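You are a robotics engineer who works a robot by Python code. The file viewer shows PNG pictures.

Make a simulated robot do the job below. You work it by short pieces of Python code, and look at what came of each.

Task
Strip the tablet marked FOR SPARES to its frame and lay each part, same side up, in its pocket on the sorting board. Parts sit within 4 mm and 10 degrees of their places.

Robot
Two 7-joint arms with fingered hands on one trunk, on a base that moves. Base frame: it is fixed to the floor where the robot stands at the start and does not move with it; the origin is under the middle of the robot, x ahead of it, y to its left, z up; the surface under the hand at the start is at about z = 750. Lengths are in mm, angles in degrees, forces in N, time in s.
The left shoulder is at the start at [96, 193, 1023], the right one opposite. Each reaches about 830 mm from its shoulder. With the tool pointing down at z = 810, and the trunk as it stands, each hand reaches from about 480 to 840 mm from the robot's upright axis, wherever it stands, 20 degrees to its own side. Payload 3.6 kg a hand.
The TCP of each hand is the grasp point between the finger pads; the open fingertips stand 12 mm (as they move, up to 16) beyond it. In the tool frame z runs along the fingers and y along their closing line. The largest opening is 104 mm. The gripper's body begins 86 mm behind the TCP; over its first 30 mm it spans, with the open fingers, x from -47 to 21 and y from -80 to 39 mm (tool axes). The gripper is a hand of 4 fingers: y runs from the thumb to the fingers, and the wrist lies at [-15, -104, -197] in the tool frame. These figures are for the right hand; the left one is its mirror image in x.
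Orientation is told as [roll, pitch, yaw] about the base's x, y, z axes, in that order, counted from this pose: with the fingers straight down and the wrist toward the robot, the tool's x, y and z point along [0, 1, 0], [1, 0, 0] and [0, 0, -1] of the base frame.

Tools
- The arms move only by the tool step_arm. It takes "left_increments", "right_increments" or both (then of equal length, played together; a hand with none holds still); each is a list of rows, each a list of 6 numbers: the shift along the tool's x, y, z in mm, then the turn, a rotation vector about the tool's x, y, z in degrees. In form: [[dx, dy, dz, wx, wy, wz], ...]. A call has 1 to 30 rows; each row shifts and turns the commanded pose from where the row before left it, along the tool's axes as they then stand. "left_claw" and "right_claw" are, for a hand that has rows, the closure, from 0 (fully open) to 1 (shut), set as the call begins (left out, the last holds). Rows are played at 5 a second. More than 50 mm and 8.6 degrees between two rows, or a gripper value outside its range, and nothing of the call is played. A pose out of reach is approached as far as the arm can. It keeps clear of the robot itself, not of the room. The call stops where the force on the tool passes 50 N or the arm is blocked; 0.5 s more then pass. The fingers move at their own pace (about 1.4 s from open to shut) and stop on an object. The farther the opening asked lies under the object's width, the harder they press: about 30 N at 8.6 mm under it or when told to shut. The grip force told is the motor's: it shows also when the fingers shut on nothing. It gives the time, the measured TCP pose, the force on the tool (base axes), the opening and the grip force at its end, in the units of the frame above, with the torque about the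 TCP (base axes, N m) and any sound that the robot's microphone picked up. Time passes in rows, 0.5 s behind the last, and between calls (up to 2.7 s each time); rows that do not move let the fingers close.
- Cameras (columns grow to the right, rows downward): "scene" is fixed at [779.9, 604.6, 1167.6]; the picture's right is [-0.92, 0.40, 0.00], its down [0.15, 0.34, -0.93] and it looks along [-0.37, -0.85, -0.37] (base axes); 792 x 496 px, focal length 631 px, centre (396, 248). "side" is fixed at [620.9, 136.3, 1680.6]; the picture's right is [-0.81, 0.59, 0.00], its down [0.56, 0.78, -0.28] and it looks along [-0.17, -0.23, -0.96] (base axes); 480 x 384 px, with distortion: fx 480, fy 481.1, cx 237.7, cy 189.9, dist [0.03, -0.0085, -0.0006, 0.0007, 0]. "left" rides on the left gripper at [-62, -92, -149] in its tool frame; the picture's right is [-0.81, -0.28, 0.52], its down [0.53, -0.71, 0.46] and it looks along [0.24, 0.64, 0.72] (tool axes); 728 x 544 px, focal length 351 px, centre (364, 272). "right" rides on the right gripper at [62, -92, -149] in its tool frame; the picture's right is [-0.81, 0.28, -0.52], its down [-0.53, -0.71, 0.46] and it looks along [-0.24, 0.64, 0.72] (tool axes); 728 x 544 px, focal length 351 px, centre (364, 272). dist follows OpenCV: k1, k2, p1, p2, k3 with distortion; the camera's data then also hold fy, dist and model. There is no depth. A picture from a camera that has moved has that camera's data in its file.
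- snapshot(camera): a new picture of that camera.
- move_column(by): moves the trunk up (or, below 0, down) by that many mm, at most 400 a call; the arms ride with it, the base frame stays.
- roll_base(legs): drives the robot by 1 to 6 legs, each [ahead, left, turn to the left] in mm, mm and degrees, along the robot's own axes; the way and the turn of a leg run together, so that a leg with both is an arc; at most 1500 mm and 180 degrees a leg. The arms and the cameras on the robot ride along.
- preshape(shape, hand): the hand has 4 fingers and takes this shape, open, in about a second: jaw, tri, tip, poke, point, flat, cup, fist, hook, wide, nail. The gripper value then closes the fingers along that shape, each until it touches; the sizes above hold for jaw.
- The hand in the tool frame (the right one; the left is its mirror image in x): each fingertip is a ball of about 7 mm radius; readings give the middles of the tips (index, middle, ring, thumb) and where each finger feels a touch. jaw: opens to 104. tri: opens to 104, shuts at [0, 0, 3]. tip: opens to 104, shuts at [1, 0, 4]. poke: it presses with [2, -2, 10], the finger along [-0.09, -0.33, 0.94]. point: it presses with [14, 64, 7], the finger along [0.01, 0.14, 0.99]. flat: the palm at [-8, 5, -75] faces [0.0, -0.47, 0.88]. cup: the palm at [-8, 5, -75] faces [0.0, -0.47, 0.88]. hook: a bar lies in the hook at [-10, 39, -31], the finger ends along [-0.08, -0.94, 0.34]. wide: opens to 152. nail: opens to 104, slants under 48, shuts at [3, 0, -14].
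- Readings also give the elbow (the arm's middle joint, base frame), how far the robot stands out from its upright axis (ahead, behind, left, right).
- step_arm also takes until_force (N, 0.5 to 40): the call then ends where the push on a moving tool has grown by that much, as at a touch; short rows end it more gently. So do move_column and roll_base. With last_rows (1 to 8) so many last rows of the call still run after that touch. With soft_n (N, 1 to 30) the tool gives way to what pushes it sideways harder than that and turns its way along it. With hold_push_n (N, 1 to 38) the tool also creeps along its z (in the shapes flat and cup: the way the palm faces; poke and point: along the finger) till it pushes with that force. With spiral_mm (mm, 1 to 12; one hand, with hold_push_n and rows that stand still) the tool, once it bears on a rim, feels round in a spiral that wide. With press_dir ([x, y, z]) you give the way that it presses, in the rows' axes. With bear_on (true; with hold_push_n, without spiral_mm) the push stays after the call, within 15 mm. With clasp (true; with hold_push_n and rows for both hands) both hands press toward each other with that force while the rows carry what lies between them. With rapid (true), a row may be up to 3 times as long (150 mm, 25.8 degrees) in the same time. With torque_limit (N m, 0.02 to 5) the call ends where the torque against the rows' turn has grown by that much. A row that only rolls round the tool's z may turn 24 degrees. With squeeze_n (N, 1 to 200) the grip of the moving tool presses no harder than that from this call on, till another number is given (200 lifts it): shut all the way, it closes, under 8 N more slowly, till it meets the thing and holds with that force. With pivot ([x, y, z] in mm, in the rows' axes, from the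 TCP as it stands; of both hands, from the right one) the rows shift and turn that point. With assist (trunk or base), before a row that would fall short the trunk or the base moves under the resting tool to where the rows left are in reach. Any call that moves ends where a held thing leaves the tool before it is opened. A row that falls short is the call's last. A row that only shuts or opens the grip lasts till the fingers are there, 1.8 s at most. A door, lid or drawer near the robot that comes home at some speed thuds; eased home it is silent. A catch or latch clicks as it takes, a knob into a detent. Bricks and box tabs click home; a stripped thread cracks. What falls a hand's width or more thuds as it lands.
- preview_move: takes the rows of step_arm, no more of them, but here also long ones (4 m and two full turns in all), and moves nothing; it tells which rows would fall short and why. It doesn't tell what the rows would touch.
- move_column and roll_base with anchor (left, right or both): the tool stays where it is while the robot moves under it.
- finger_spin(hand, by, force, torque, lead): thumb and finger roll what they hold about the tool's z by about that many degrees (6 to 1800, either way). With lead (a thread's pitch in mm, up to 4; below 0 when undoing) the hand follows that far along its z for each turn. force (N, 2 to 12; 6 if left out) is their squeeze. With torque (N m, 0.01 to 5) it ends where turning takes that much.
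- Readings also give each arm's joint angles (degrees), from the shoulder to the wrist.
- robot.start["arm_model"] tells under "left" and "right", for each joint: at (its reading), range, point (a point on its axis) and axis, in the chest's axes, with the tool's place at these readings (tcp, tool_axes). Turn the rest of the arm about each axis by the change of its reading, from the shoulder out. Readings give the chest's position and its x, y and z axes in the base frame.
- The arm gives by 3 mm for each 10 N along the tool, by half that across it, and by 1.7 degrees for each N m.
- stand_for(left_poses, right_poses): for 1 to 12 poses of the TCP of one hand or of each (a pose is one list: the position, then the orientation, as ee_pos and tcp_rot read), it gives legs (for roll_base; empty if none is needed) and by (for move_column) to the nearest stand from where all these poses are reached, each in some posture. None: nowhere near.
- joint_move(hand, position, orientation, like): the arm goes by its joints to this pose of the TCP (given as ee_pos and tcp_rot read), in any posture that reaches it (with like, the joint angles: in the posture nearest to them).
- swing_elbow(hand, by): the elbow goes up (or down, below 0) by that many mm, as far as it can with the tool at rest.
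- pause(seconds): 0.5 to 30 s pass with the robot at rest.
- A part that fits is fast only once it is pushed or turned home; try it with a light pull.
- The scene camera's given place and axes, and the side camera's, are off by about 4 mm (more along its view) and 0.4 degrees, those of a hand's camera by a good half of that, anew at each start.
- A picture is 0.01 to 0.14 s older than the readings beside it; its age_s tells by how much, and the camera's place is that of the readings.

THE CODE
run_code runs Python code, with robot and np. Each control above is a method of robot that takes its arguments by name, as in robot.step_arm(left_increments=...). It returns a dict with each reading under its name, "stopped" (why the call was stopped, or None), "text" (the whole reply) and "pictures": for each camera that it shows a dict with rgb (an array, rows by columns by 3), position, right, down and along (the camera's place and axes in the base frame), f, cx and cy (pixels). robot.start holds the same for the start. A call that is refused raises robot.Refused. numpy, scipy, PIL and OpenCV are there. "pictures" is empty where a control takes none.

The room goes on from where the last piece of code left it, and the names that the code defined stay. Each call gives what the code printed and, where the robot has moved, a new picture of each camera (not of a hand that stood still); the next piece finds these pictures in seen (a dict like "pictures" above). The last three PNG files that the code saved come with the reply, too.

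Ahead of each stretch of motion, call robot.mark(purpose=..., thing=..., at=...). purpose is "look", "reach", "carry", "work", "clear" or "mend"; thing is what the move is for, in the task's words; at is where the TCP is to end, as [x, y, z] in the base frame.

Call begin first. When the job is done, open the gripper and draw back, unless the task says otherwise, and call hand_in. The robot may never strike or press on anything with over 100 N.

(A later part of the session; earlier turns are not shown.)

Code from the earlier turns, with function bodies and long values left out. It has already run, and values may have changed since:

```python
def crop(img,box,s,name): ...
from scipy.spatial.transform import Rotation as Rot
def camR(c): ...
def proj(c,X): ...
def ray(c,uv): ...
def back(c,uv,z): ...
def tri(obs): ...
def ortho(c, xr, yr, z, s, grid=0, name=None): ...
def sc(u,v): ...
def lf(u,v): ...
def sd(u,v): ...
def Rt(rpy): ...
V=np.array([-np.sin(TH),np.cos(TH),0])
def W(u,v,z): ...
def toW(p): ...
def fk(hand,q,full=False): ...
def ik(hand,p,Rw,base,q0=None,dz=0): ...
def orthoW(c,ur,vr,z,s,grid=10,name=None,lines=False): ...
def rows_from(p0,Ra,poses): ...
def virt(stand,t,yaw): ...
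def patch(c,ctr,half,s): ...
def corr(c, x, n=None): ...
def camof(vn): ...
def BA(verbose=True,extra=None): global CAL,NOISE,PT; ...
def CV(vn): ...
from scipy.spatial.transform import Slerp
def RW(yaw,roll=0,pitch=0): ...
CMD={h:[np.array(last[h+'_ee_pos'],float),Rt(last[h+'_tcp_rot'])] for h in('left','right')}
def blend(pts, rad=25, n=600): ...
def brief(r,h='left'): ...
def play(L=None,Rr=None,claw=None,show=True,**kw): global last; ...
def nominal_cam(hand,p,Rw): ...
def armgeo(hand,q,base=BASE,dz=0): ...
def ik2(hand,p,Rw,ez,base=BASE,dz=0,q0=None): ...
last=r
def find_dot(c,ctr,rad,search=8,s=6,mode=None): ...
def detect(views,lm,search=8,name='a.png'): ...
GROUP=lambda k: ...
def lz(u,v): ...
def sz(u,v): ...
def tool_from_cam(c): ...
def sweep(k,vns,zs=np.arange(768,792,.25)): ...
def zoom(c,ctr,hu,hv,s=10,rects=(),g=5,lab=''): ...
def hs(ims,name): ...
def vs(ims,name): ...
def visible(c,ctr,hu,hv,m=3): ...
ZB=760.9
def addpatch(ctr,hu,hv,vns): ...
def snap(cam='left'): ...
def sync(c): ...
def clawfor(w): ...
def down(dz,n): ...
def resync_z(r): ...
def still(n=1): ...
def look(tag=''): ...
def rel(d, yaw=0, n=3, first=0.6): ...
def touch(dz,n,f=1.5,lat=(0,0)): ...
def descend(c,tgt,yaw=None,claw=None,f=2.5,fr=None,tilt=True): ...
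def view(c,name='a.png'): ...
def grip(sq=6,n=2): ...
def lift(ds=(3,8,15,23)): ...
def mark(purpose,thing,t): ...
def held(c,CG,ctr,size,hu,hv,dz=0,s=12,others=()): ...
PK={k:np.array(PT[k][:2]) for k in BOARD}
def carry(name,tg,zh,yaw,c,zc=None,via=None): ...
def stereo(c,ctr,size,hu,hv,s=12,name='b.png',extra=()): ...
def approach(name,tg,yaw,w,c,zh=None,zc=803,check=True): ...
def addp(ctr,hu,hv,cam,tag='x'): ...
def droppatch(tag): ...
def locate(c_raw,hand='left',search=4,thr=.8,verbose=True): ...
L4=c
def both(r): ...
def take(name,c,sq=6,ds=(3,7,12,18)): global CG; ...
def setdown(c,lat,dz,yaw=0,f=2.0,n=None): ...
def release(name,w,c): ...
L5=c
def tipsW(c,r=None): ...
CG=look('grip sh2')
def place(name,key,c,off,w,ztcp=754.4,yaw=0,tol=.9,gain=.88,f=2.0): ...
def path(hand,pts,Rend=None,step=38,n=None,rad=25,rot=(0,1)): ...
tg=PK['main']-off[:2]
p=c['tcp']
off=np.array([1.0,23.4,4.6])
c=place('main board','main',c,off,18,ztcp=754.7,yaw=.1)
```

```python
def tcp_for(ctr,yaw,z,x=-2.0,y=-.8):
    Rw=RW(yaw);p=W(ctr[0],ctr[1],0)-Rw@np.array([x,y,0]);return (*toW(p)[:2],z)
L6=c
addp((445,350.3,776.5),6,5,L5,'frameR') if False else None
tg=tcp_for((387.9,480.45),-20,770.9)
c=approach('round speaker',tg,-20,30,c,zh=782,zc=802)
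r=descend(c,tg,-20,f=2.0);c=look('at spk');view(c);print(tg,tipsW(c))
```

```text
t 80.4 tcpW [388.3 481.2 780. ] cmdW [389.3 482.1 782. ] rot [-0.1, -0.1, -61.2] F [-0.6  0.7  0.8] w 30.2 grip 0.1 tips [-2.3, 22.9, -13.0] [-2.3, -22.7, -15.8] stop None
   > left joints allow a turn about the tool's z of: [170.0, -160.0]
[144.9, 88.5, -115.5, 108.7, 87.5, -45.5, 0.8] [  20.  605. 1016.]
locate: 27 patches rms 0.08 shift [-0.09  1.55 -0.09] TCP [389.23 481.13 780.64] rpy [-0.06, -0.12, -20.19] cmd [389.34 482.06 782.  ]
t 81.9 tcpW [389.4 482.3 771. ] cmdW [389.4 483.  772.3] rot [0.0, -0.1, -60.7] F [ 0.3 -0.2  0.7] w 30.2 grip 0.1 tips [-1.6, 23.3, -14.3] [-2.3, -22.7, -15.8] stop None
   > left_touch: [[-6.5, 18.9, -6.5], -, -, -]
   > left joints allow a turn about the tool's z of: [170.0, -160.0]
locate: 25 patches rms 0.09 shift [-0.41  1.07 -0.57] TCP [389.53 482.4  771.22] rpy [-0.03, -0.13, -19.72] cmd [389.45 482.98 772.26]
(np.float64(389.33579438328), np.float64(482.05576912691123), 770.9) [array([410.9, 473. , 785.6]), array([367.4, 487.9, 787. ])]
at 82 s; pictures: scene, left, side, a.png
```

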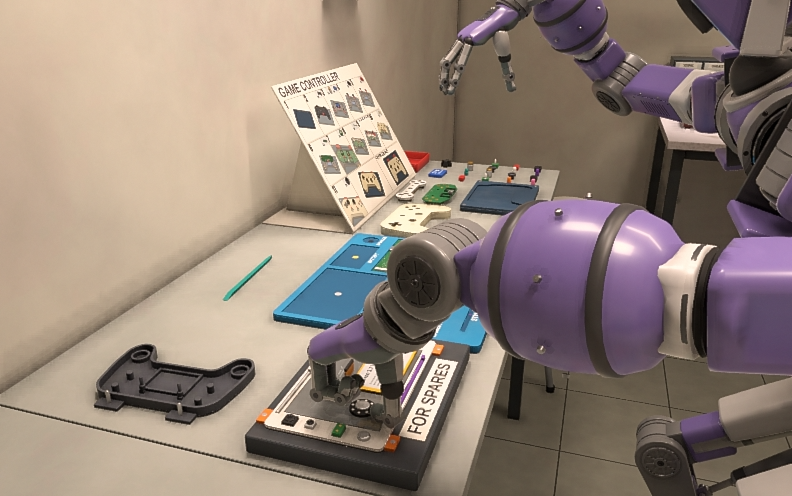

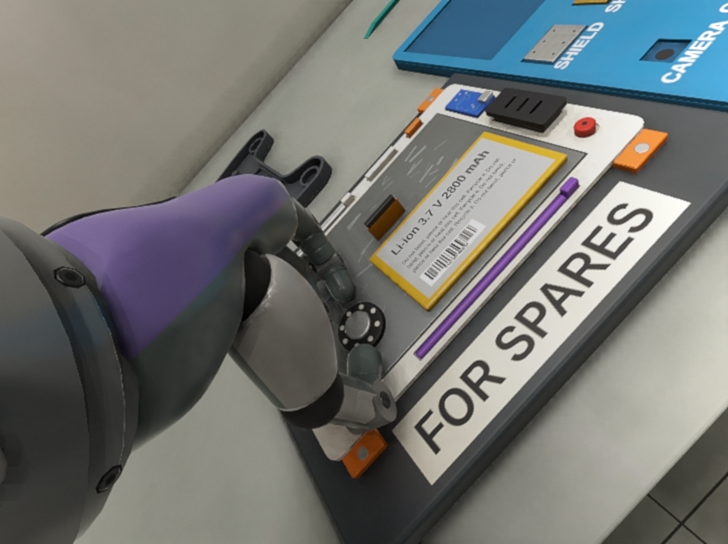

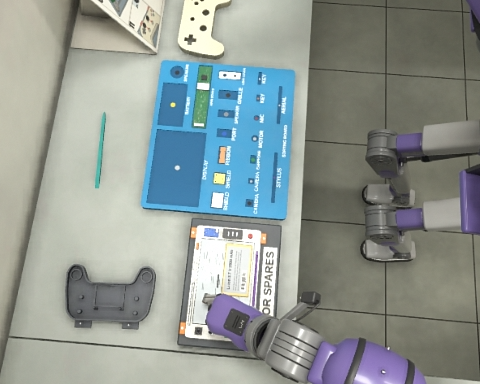

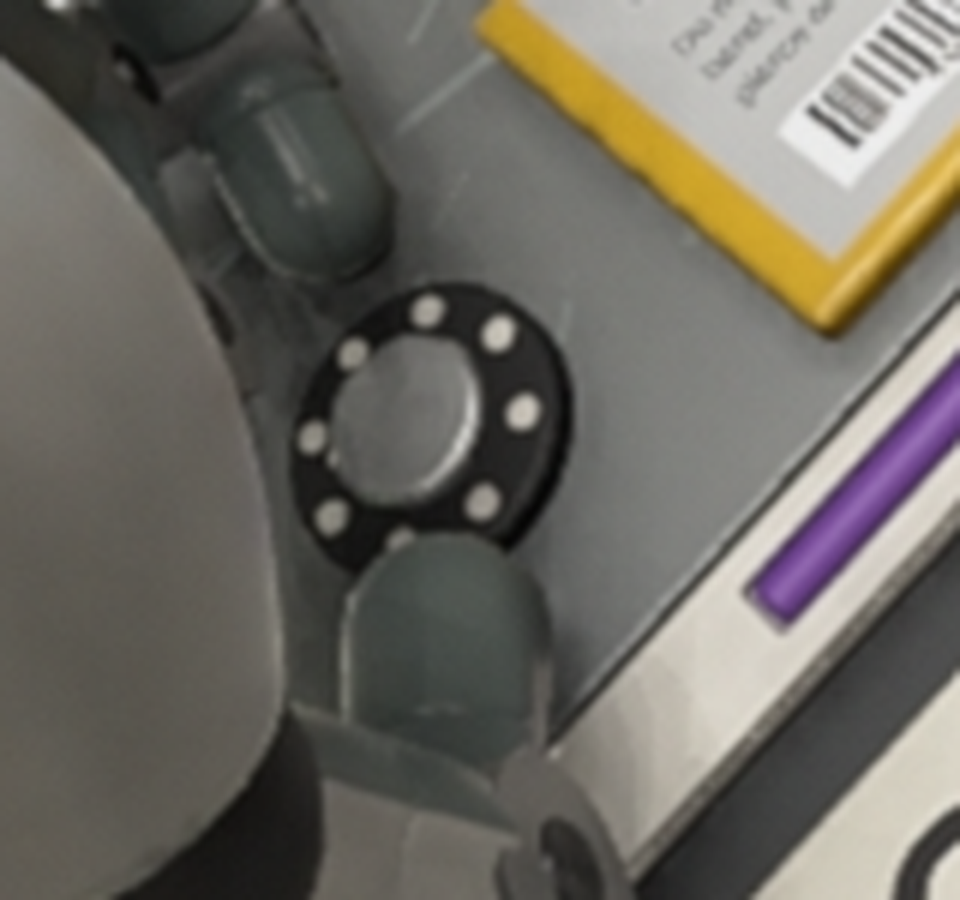

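```python
L7=c;droppatch('spk')
c=take('round speaker',c,sq=6,ds=(2.5,6,11,16));view(c)
hs(held(c,CG,(387.9,480.45,781),(26,),20,20),'b.png');
```

```text
t 83.4 tcpW [389.5 482.1 771.4] cmdW [389.4 483.  772.3] rot [0.0, -0.1, -60.7] F [-0.9  1.3  2.9] w 20.5 grip 6.3 tips [-2.8, 16.7, -13.4] [-2.2, -20.4, -14.3] stop None
   > left_mean force: [0.28, 0.57, 1.33]
   > left_touch: [[-2.7, 12.5, -8.5], -, -, [-1.5, -14.0, -7.8]]
   > left joints allow a turn about the tool's z of: [170.0, -160.0]
locate: 25 patches rms 0.08 shift [-1.35  1.   -0.99] TCP [389.22 482.8  771.77] rpy [-0.04, -0.18, -19.67] cmd [389.45 482.98 772.26]
t 84.5 tcpW [388.4 483.9 787.5] cmdW [389.4 483.  788.3] rot [0.0, -0.1, -60.7] F [-0.3  0.4 -0.4] w 19.6 grip 2.8 tips [-1.6, 17.8, -13.1] [-2.5, -19.0, -14.0] stop None
   > left_touch: [[-3.2, 13.9, -7.0], -, -, [-2.0, -14.0, -8.7]]
   > left joints allow a turn about the tool's z of: [170.0, -160.0]
   > heard: pop
locate: 26 patches rms 0.07 shift [-0.57  1.23 -1.31] TCP [389.1  482.34 787.11] rpy [0.01, -0.19, -19.72] cmd [389.45 482.98 788.26]
expected [387.8 480.  796.3]
at 85 s; pictures: scene, left, side, a.png, b.png
```

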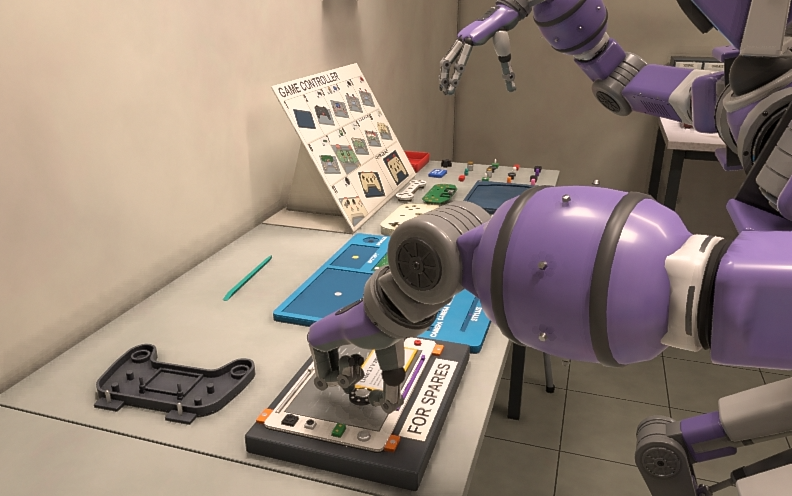

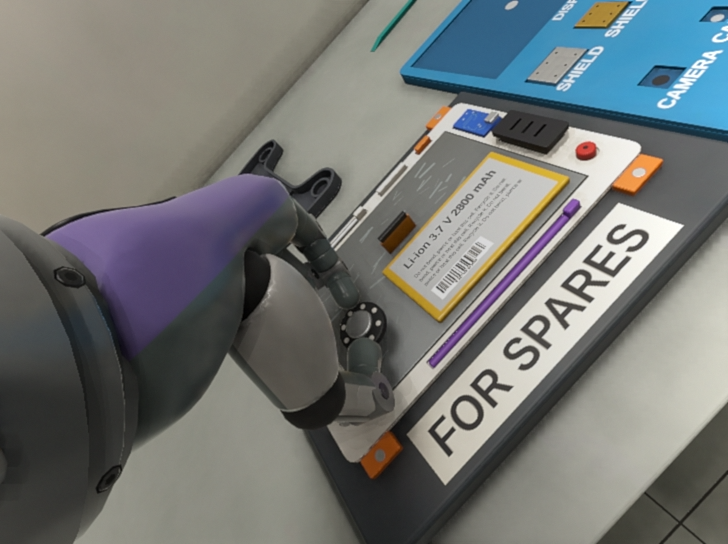

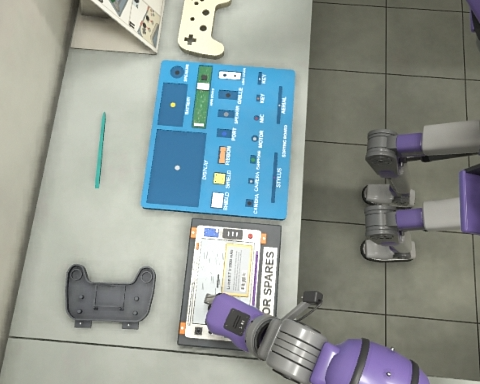

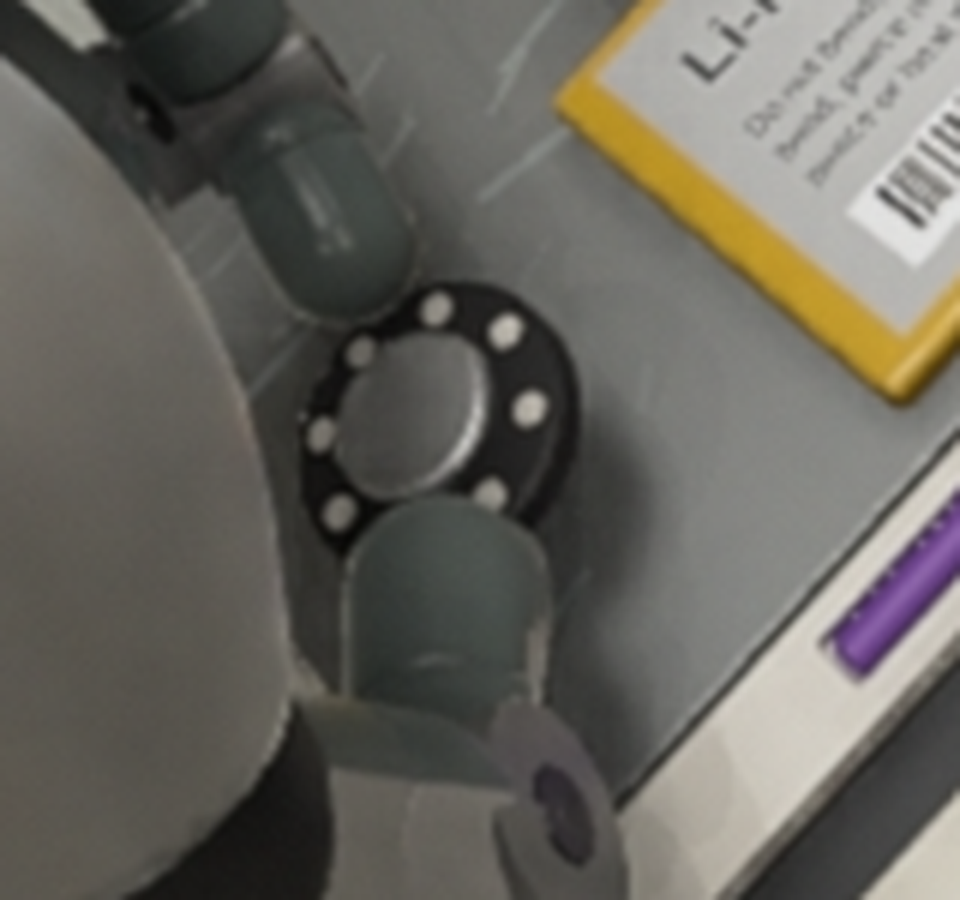

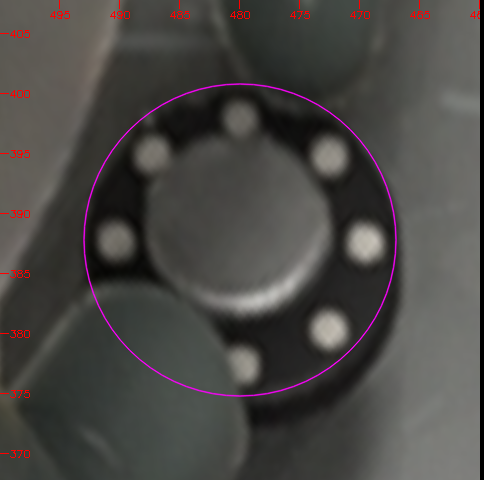

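```python
off=np.array([-1.4,-2.35,9.0])
c=carry('round speaker',PK['spk']-off[:2],761,-20,c,zc=803)
cr=stereo(c,c['tcp']+off,(26,),20,20);view(c);print(last['left_joint angles'])
```

```text
t 88.7 tcpW [555.   -4.5 761. ] cmdW [556.   -3.9 761. ] rot [0.0, 0.1, -61.2] F [-0.4  0.2 -1.1] w 20.5 grip 3.0 tips [-3.6, 17.4, -13.5] [-1.5, -19.7, -15.6] stop None
   > left_touch: [[0.0, 12.4, -8.2], -, -, [-1.3, -14.0, -7.7]]
   > left joints allow a turn about the tool's z of: [50.0, -50.0]
locate: 2 patches rms 0.07 shift [-0.93  1.99 -1.32] TCP [555.54  -4.28 759.38] rpy [-0.03, 0.16, -20.2] cmd [556.04  -3.86 761.  ]
slopes L [0.78 0.16] R [0.67 0.39] ctr [554.14  -6.63 768.38]
[128.8, 1.3, -106.0, 60.8, 70.5, -50.4, 51.9]
at 89 s; pictures: scene, left, side, b.png, a.png
```

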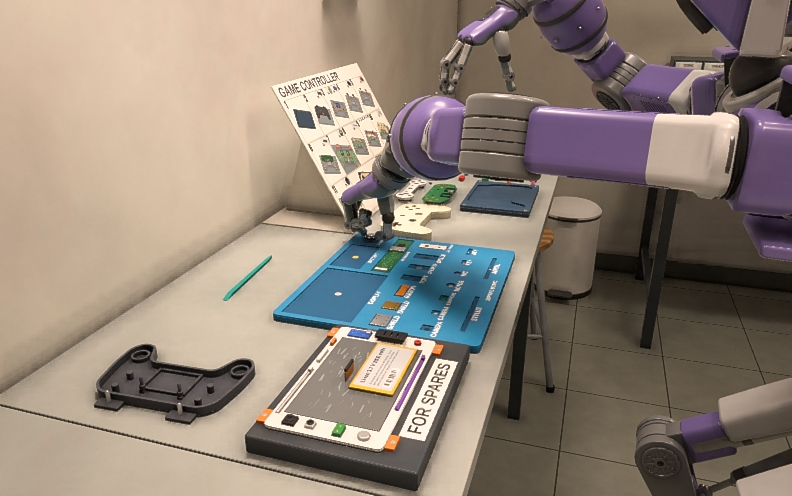

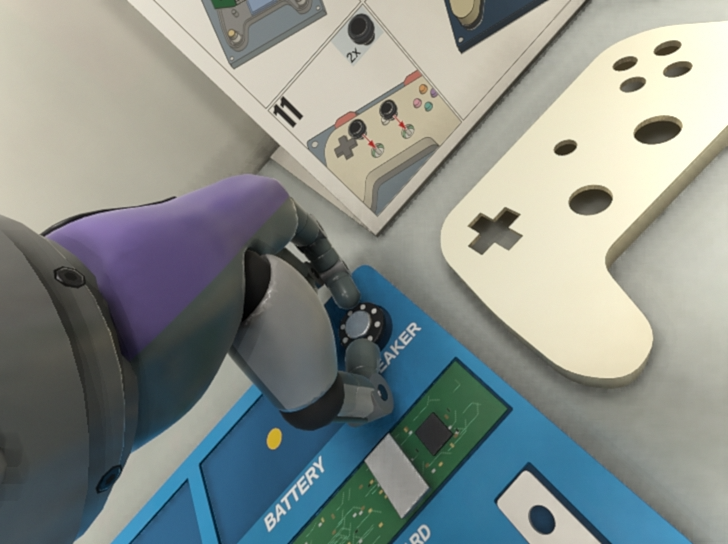

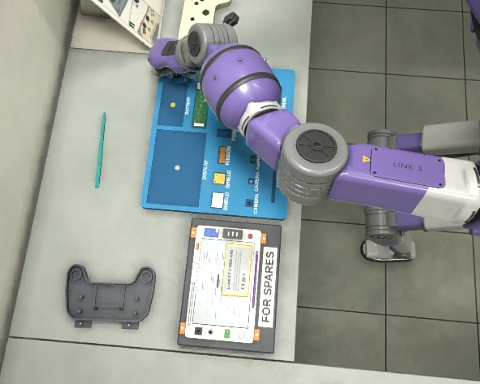

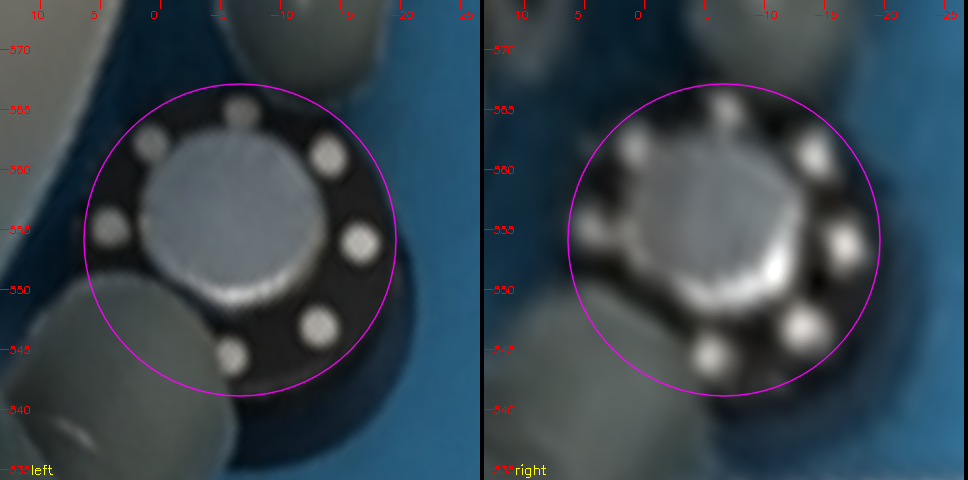

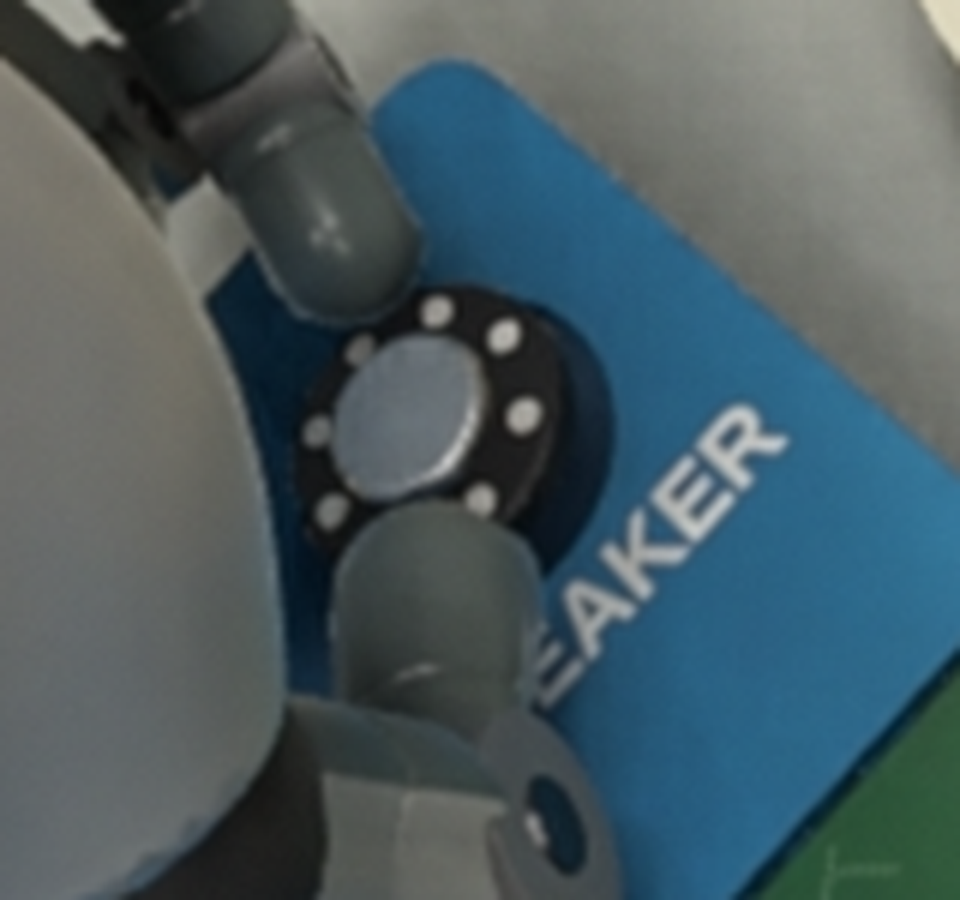

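```python
addp((534.5,-17,ZB),5,8,c,'board');addp((590,-30,ZB),6,6,c,'board') if False else None
off=np.array([554.5,-6.25,768.4])-c['tcp']
c=place('round speaker','spk',c,off,29,yaw=1.5)
cr=stereo(c,(*PK['spk'],762.1),(26,),20,20)
```

```text
t 90.6 tcpW [556.3  -3.7 755.1] cmdW [556.2  -3.8 755.6] rot [-0.1, 0.1, -59.6] F [1.  0.8 0.5] w 20.6 grip 2.6 tips [-3.6, 17.4, -13.5] [-0.4, -20.2, -13.7] stop None
   > left_touch: [[-1.9, 12.8, -7.2], -, -, [-0.6, -14.5, -6.7]]
   > left joints allow a turn about the tool's z of: [50.0, -50.0]
locate: 4 patches rms 0.04 shift [-0.5   1.7  -1.28] TCP [555.73  -3.98 754.38] rpy [-0.17, 0.11, -18.55] cmd [556.17  -3.82 755.62]
err [0.04 0.26]
t 91.9 tcpW [556.1  -3.8 754.8] cmdW [556.2  -3.8 755.6] rot [-0.1, 0.2, -59.5] F [-1.5 -0.8  1.6] w 28.3 grip 0.1 tips [-2.0, 21.1, -14.9] [-0.7, -23.4, -14.8] stop None
   > left_mean force: [-0.1, 0.31, 1.58]
   > left_touch: [[-6.0, 17.2, -6.0], -, -, -]
   > left joints allow a turn about the tool's z of: [50.0, -50.0]
locate: 4 patches rms 0.04 shift [-0.47  1.68 -1.27] TCP [555.47  -4.05 754.07] rpy [-0.18, 0.11, -18.57] cmd [556.17  -3.82 755.62]
slopes L [0.77 0.18] R [0.66 0.38] ctr [554.64  -6.21 762.1 ]
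at 92 s; pictures: scene, left, side, b.png
```

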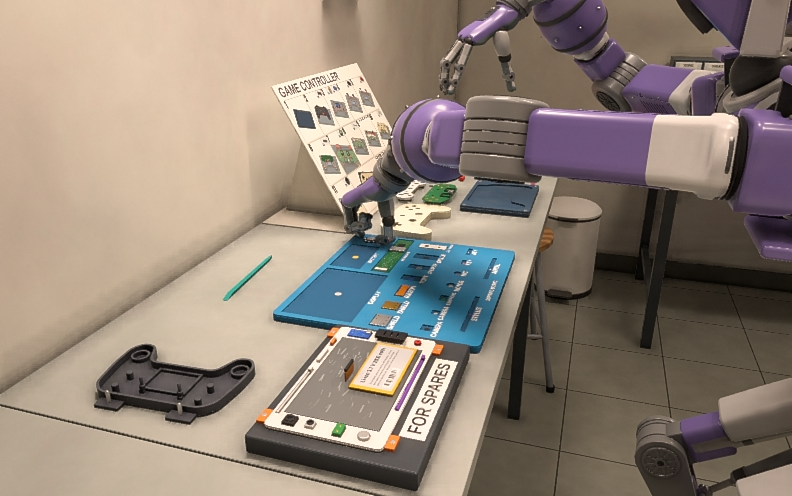

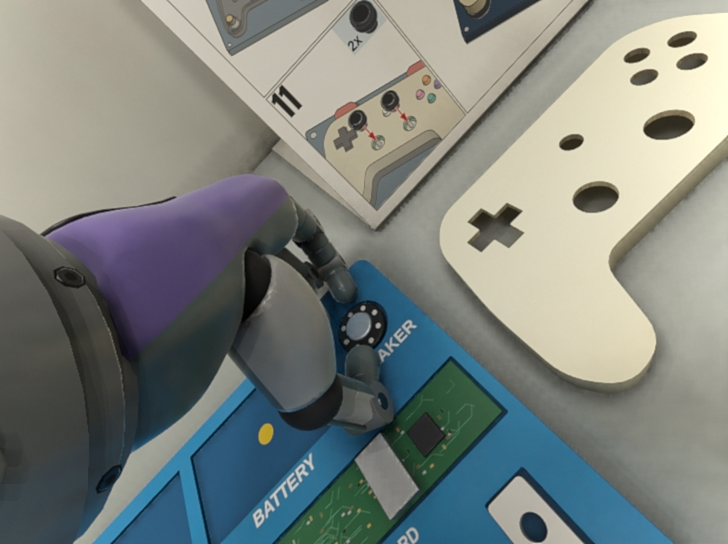

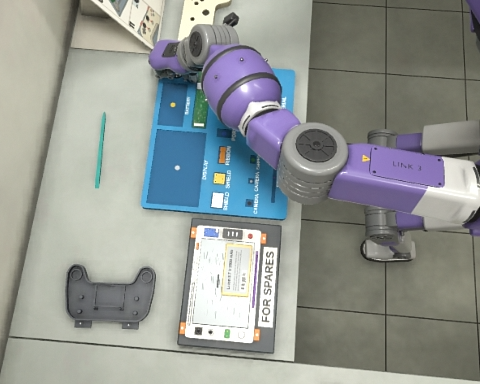

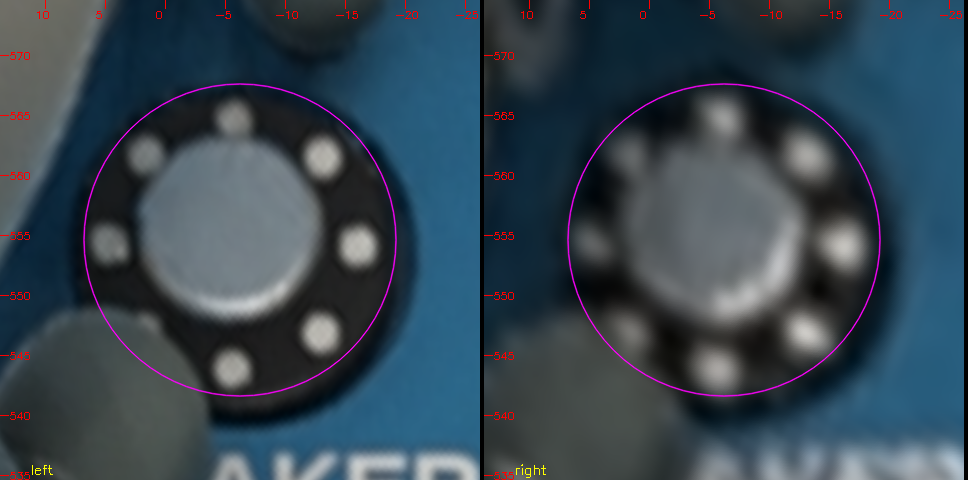

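```python
rb=[(389.4,404.4,49,95),(354.4,420.4,4.5,100)]
a=hs([zoom(x,(384,415,781.5),38,62,5.2,rb) for x in (L5,L4)],None)
b=hs([zoom(x,(356,415,778),12,62,5.2,rb) for x in (L5,L7)],None)
b2=hs([zoom(x,(356,415,778),12,62,5.2,rb) for x in (L4,CV('left0'))],None)
vs([a,b,b2],'a.png')
vs([zoom(CV('right1'),(554.7,69.7,ZB),30,55,6,[(*PK['battery'],51.4,97.4)]),zoom(CV('left1'),(331,211,ZB),10,60,8,[(331,211.5,7,104.4)])],'b.png');
for x in (L4,L5,L7): print(toW(x['position']).round())
```

```text
[349. 413. 921.]
[333. 457. 936.]
[278. 456. 921.]
at 92 s; pictures: a.png, b.png
```

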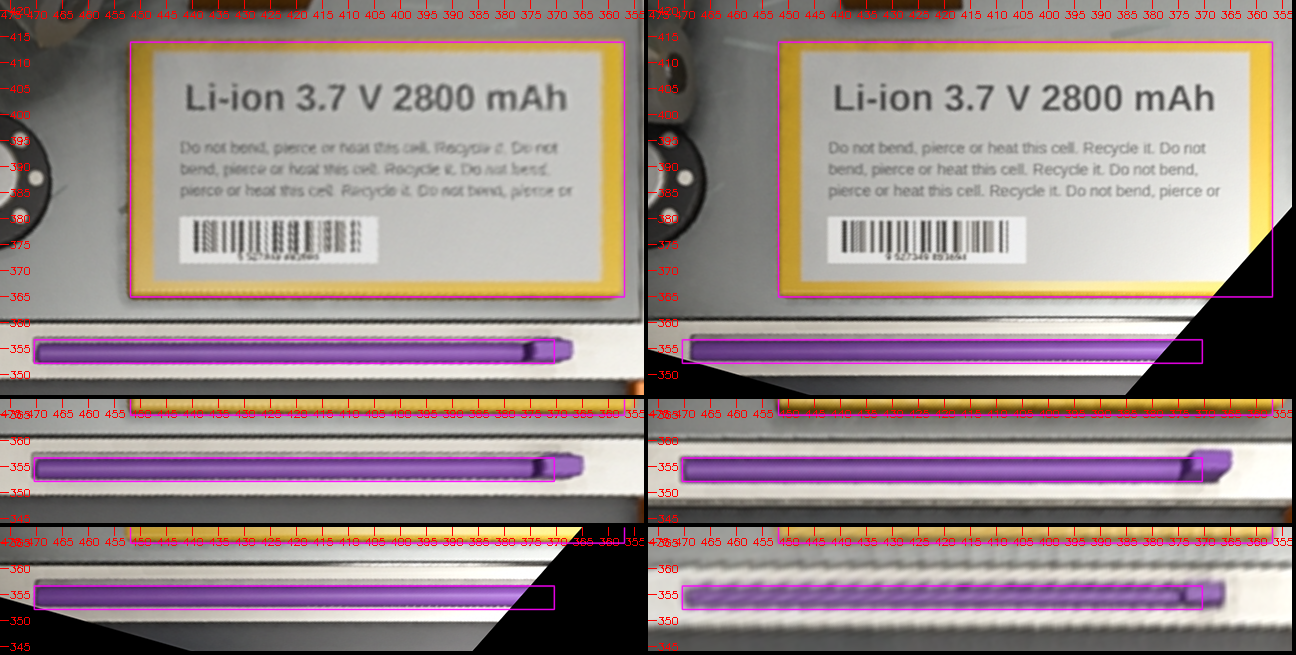

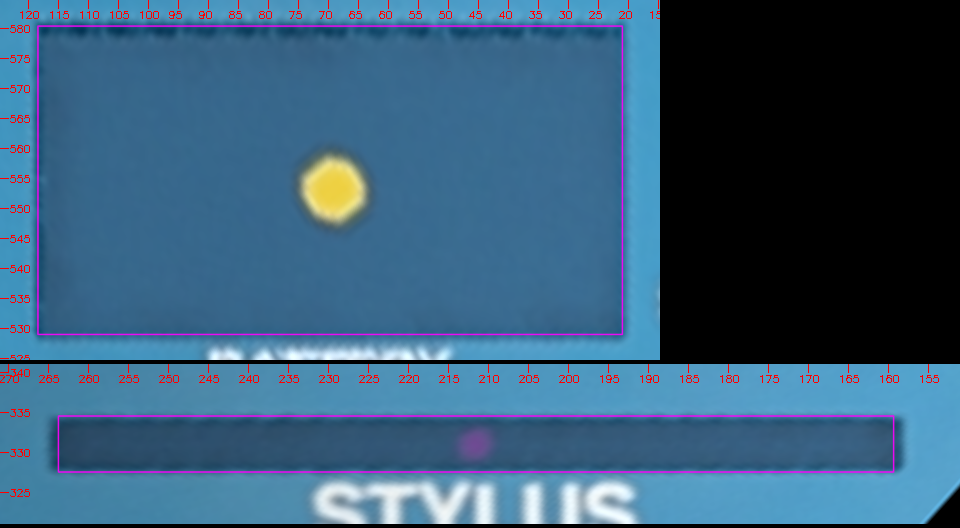

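```python
tg=tcp_for((389.5,404.4),0,773,x=.5,y=-1.0)
c=approach('battery',tg,0,48.5,c,zh=786,zc=803);view(c);print(tg,tipsW(c))
```

```text
t 95.5 tcpW [390.5 404.2 787.6] cmdW [390.5 403.9 786. ] rot [0.1, 0.2, -41.0] F [ 0.1 -0.1  0.2] w 49.2 grip 0.1 tips [-0.7, 31.0, -13.5] [-1.0, -31.7, -13.8] stop None
   > left joints allow a turn about the tool's z of: [200.0, -140.0]
[141.0, 79.8, -113.0, 123.9, 57.0, -56.9, 55.5] [  65.  597. 1032.]
locate: 23 patches rms 0.13 shift [-0.67  0.48 -0.65] TCP [390.8  403.1  788.18] rpy [0.0, 0.04, -0.01] cmd [390.5 403.9 786. ]
(np.float64(390.5), np.float64(403.9), 773) [array([421.8, 402.4, 801.7]), array([359.1, 402.1, 802. ])]
at 96 s; pictures: scene, left, side, a.png
```

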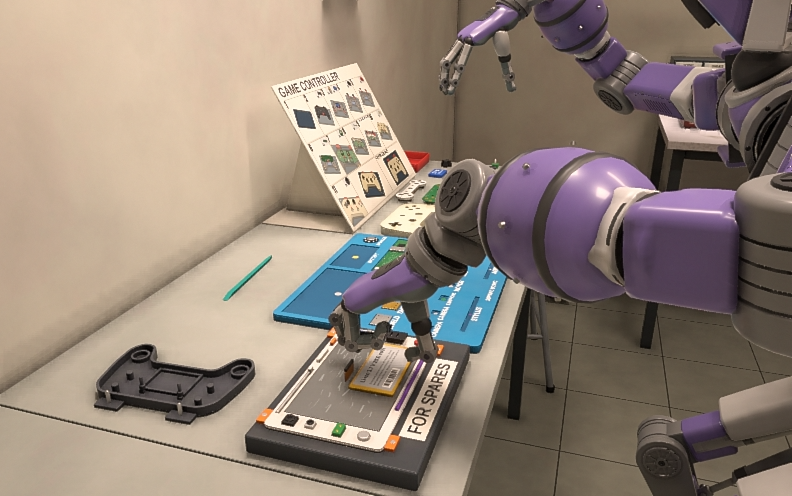

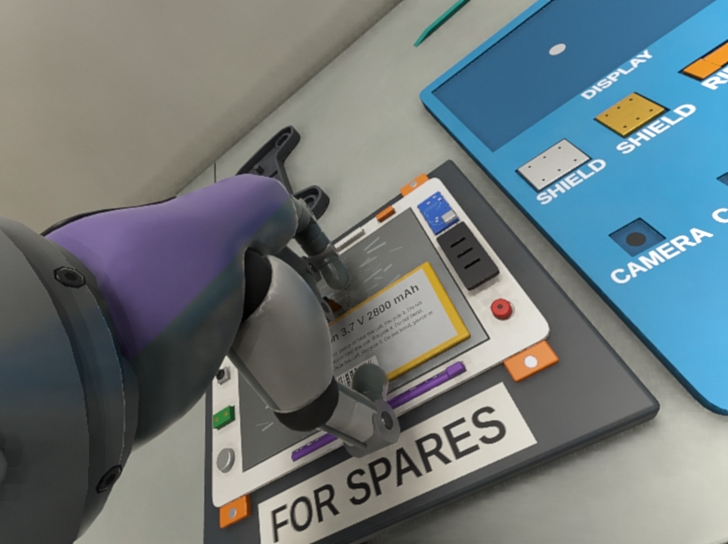

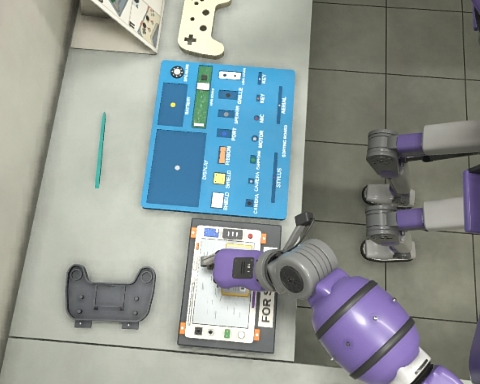

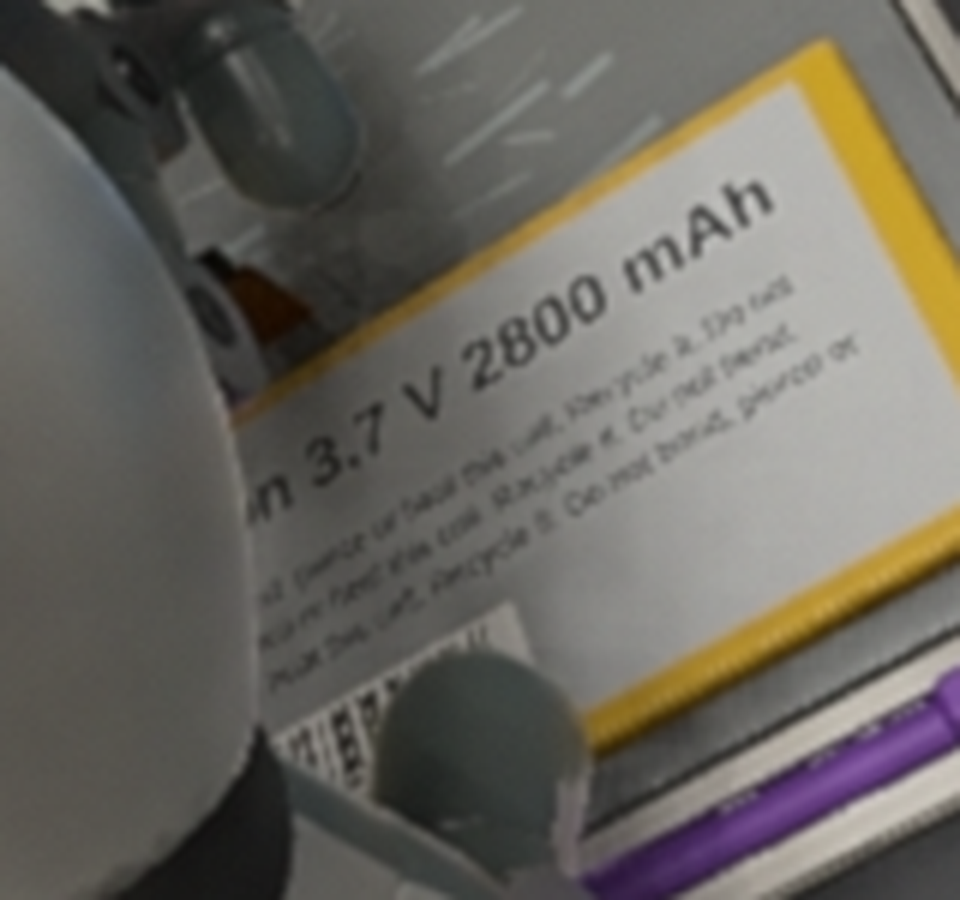

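```python
def descend(c,tgt,yaw=None,claw=None,f=2.0,fr=None,pitch=0):
    # aims half way between the commanded and the measured pose: part of the lag fades on a slow way down
    p,Rw=CMD['left'];d=np.array(tgt,float)-c['tcp'];lag=c['tcp']-toW(p);d=d+np.array([.3,.3,.6])*lag
    Rg=Rot.from_rotvec(V*np.radians(pitch)).as_matrix()@RW(yaw)
    dR=Rot.from_matrix(Rg@c['R'].T).as_rotvec()*.8
    fr=fr or [.22,.5,.72,.85,.92,.97,1]
    L=[(p+W(d[0]*min(1,(i+1)/2),d[1]*min(1,(i+1)/2),d[2]*t),Rot.from_rotvec(dR*min(1,(i+1)/2)).as_matrix()@Rw) for i,t in enumerate(fr)]
    return play(L,claw=claw,until_force=f)
mark('reach','battery',(389.9,402.6,772.2))
r=descend(c,(389.9,402.6,772.0),0,claw=clawfor(51),pitch=.8);c=look('at battery');view(c);print(tipsW(c))
crop(snap('scene')['rgb'],(330,320,450,410),9,'b.png')
```

```text
t 97.4 tcpW [390.6 403.4 774.9] cmdW [389.7 403.2 771.1] rot [-0.1, 0.6, -41.0] F [ 0.7 -0.   0.7] w 50.4 grip 0.1 tips [-1.4, 32.8, -10.9] [-1.2, -32.6, -13.0] stop stopped in row 7 (left hand): the force on the tool changed by as much as was asked; the commanded pose now lies on the row's line, as far along as the tool got
   > left_touch: [-, -, -, [1.7, -34.6, -5.0]]
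   > left joints allow a turn about the tool's z of: [200.0, -120.0]
   > stopped in row 7 (left hand): the force on the tool changed by as much as was asked; the commanded pose now lies on the row's line, as far along as the tool got
locate: 17 patches rms 0.06 shift [-1.33  0.46 -0.89] TCP [390.33 402.12 773.64] rpy [-0.17, 0.56, 0.04] cmd [389.69 403.16 771.13]
[array([423.2, 400.8, 784.2]), array([357.9, 400.9, 787. ])]
at 97 s; pictures: scene, left, side, a.png, b.png
```

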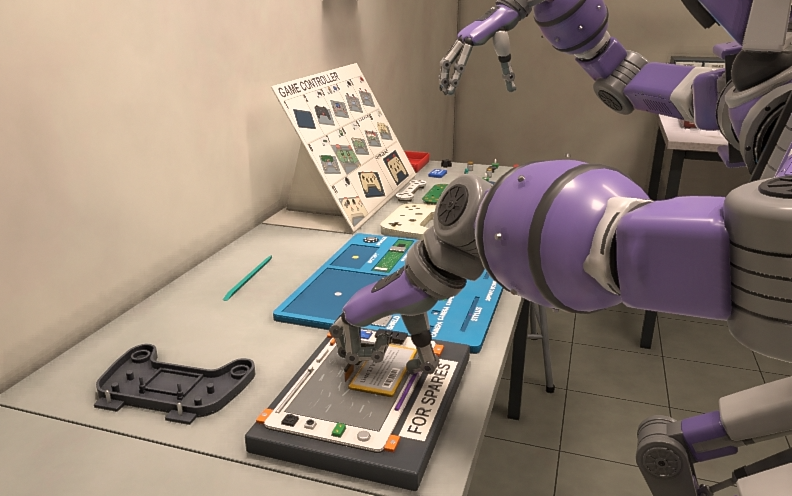

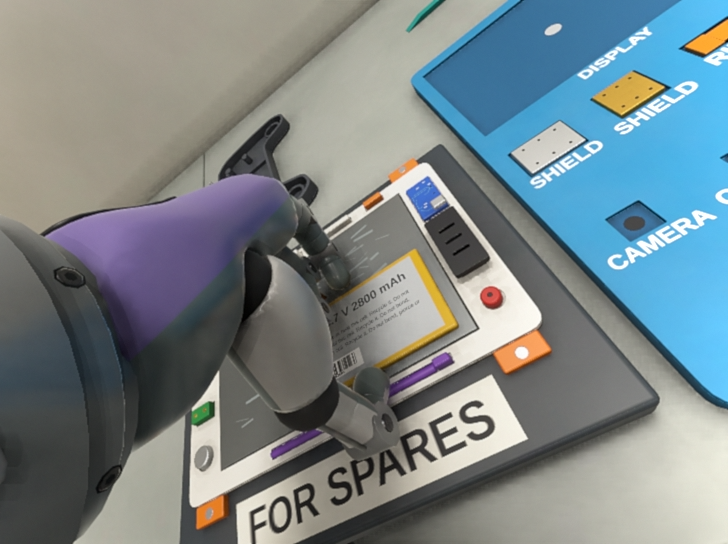

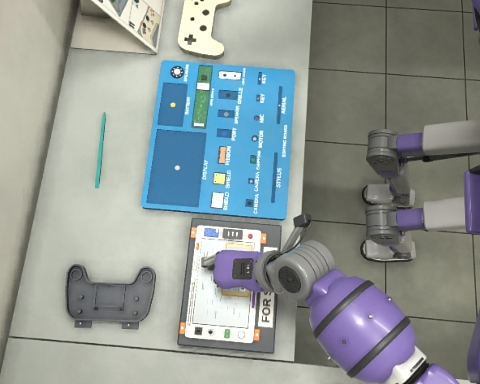

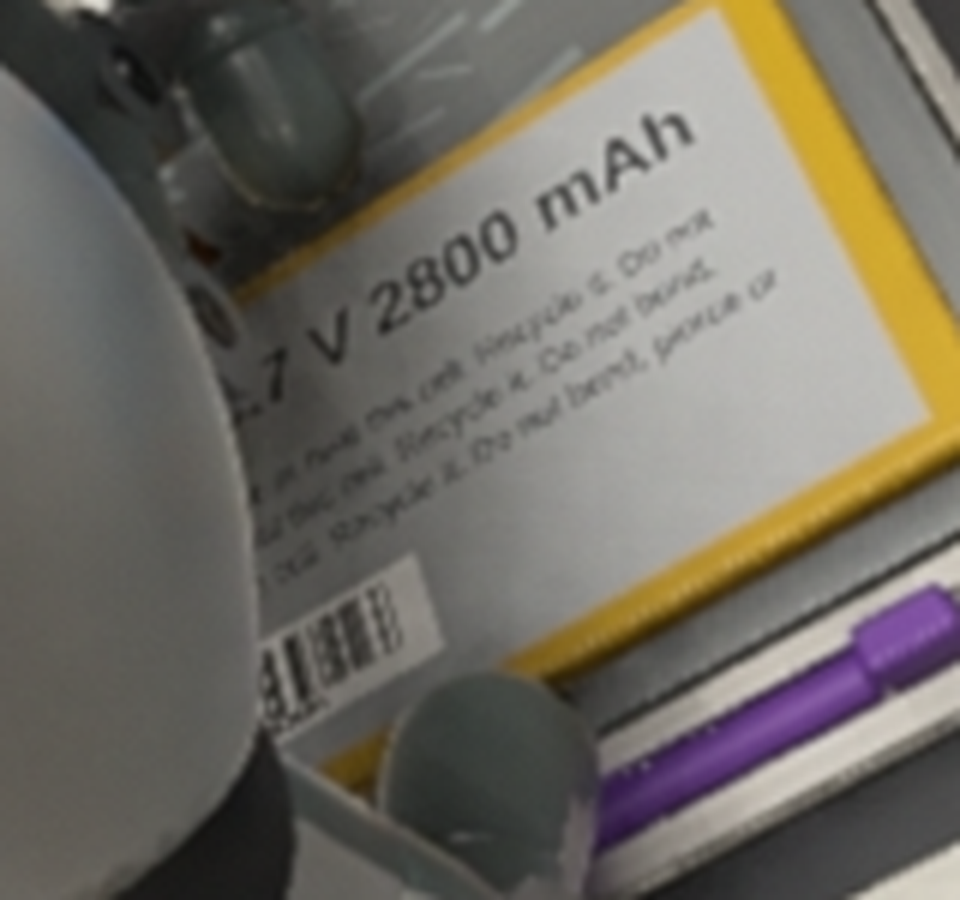

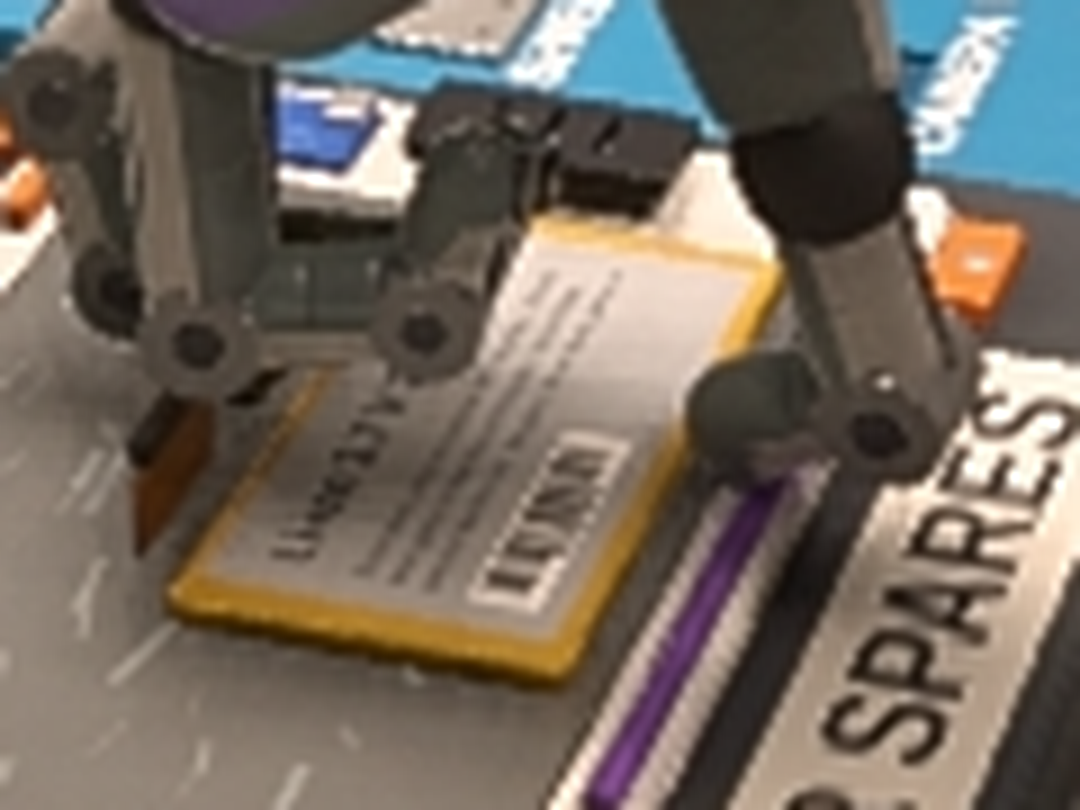

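```python
mark('work','battery',c['tcp']-[0,0,1.8])
r=play(rel((-.3,.3,-2.4),0,4),claw=clawfor(47.3),until_force=3.0);c=look('at battery');view(c);print(tipsW(c))
```

```text
t 98.5 tcpW [389.7 402.7 772.8] cmdW [389.4 403.5 768.7] rot [-0.1, 0.6, -41.0] F [-2.3 -0.3  1.4] w 47.7 grip 0.1 tips [-0.8, 30.9, -14.4] [-0.4, -32.2, -13.8] stop None
   > left_touch: [-, -, -, [-0.6, -25.8, -10.0]]
   > left joints allow a turn about the tool's z of: [200.0, -120.0]
locate: 21 patches rms 0.2 shift [-0.81  0.41 -1.15] TCP [390.69 402.23 771.88] rpy [-0.16, 0.57, 0.03] cmd [389.39 403.46 768.73]
[array([421.7, 401.5, 786. ]), array([358.6, 401.8, 786. ])]
at 98 s; pictures: scene, side, a.png
```

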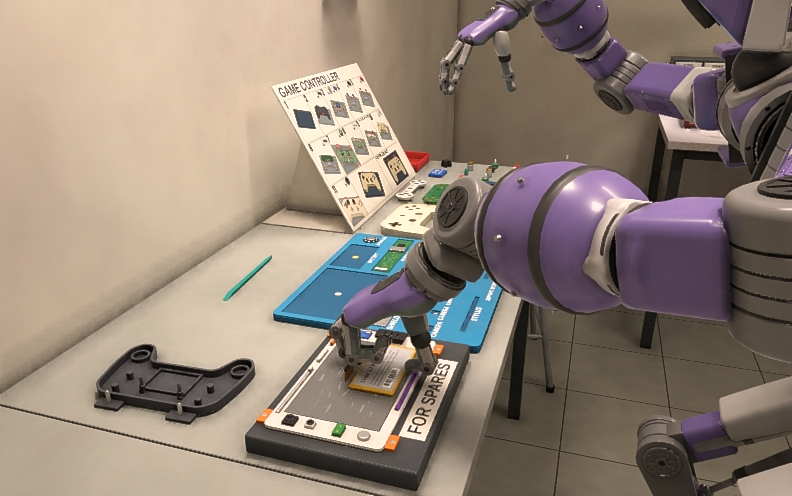

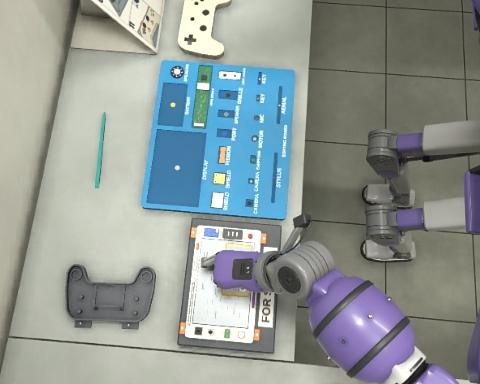

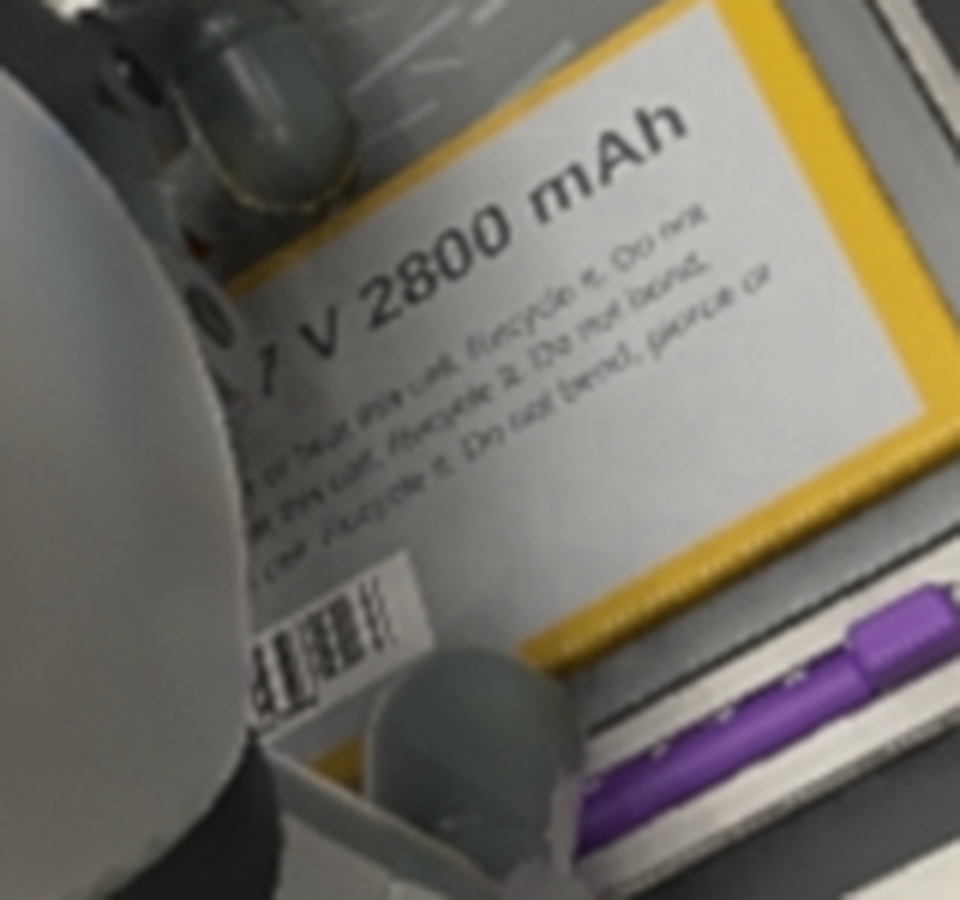

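```python
L8=c;droppatch('battery')
c=take('battery',c,sq=9,ds=(2,4,6,7.5));view(c)
o=np.array((389.5,404.4,781.5))+c['tcp']-CG['tcp'];print(o)
hs([zoom(x,o,32,55,5.8,[(o[0],o[1],50,96)]) for x in (c,corr(snap('scene'),CAL['scene']))],'b.png');
```

```text
t 99.8 tcpW [389.2 402.7 773.3] cmdW [389.4 403.5 768.7] rot [-0.1, 0.6, -41.0] F [-2.9  0.1  2.3] w 43.0 grip 5.2 tips [-1.1, 28.5, -13.4] [-1.4, -30.9, -13.8] stop None
   > left_mean force: [-1.11, 0.86, 1.83]
   > left_touch: [[-0.5, 24.1, -9.0], -, -, [0.2, -25.5, -7.6]]
   > left joints allow a turn about the tool's z of: [200.0, -120.0]
locate: 19 patches rms 0.14 shift [-0.84  0.36 -1.24] TCP [390.12 402.27 772.32] rpy [-0.16, 0.55, 0.02] cmd [389.39 403.46 768.73]
t 101.1 tcpW [392.  404.6 780.1] cmdW [389.4 403.5 776.2] rot [-0.1, 0.6, -40.9] F [-0.5 -1.1  0.9] w 24.4 grip 9.0 tips [-2.6, 15.8, -15.8] [-2.0, -17.5, -17.7] stop stopped in row 4 (left hand): the held thing left the tool; the commanded pose is now the measured one
   > left joints allow a turn about the tool's z of: [200.0, -120.0]
   > stopped in row 4 (left hand): the held thing left the tool; the commanded pose is now the measured one
locate: 20 patches rms 0.11 shift [-1.06  1.59 -0.86] TCP [391.66 403.53 779.03] rpy [-0.12, 0.55, 0.06] cmd [389.39 403.46 776.23]
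[391.04564078 405.66491307 788.20864442]
at 102 s; pictures: scene, left, side, a.png, b.png
```

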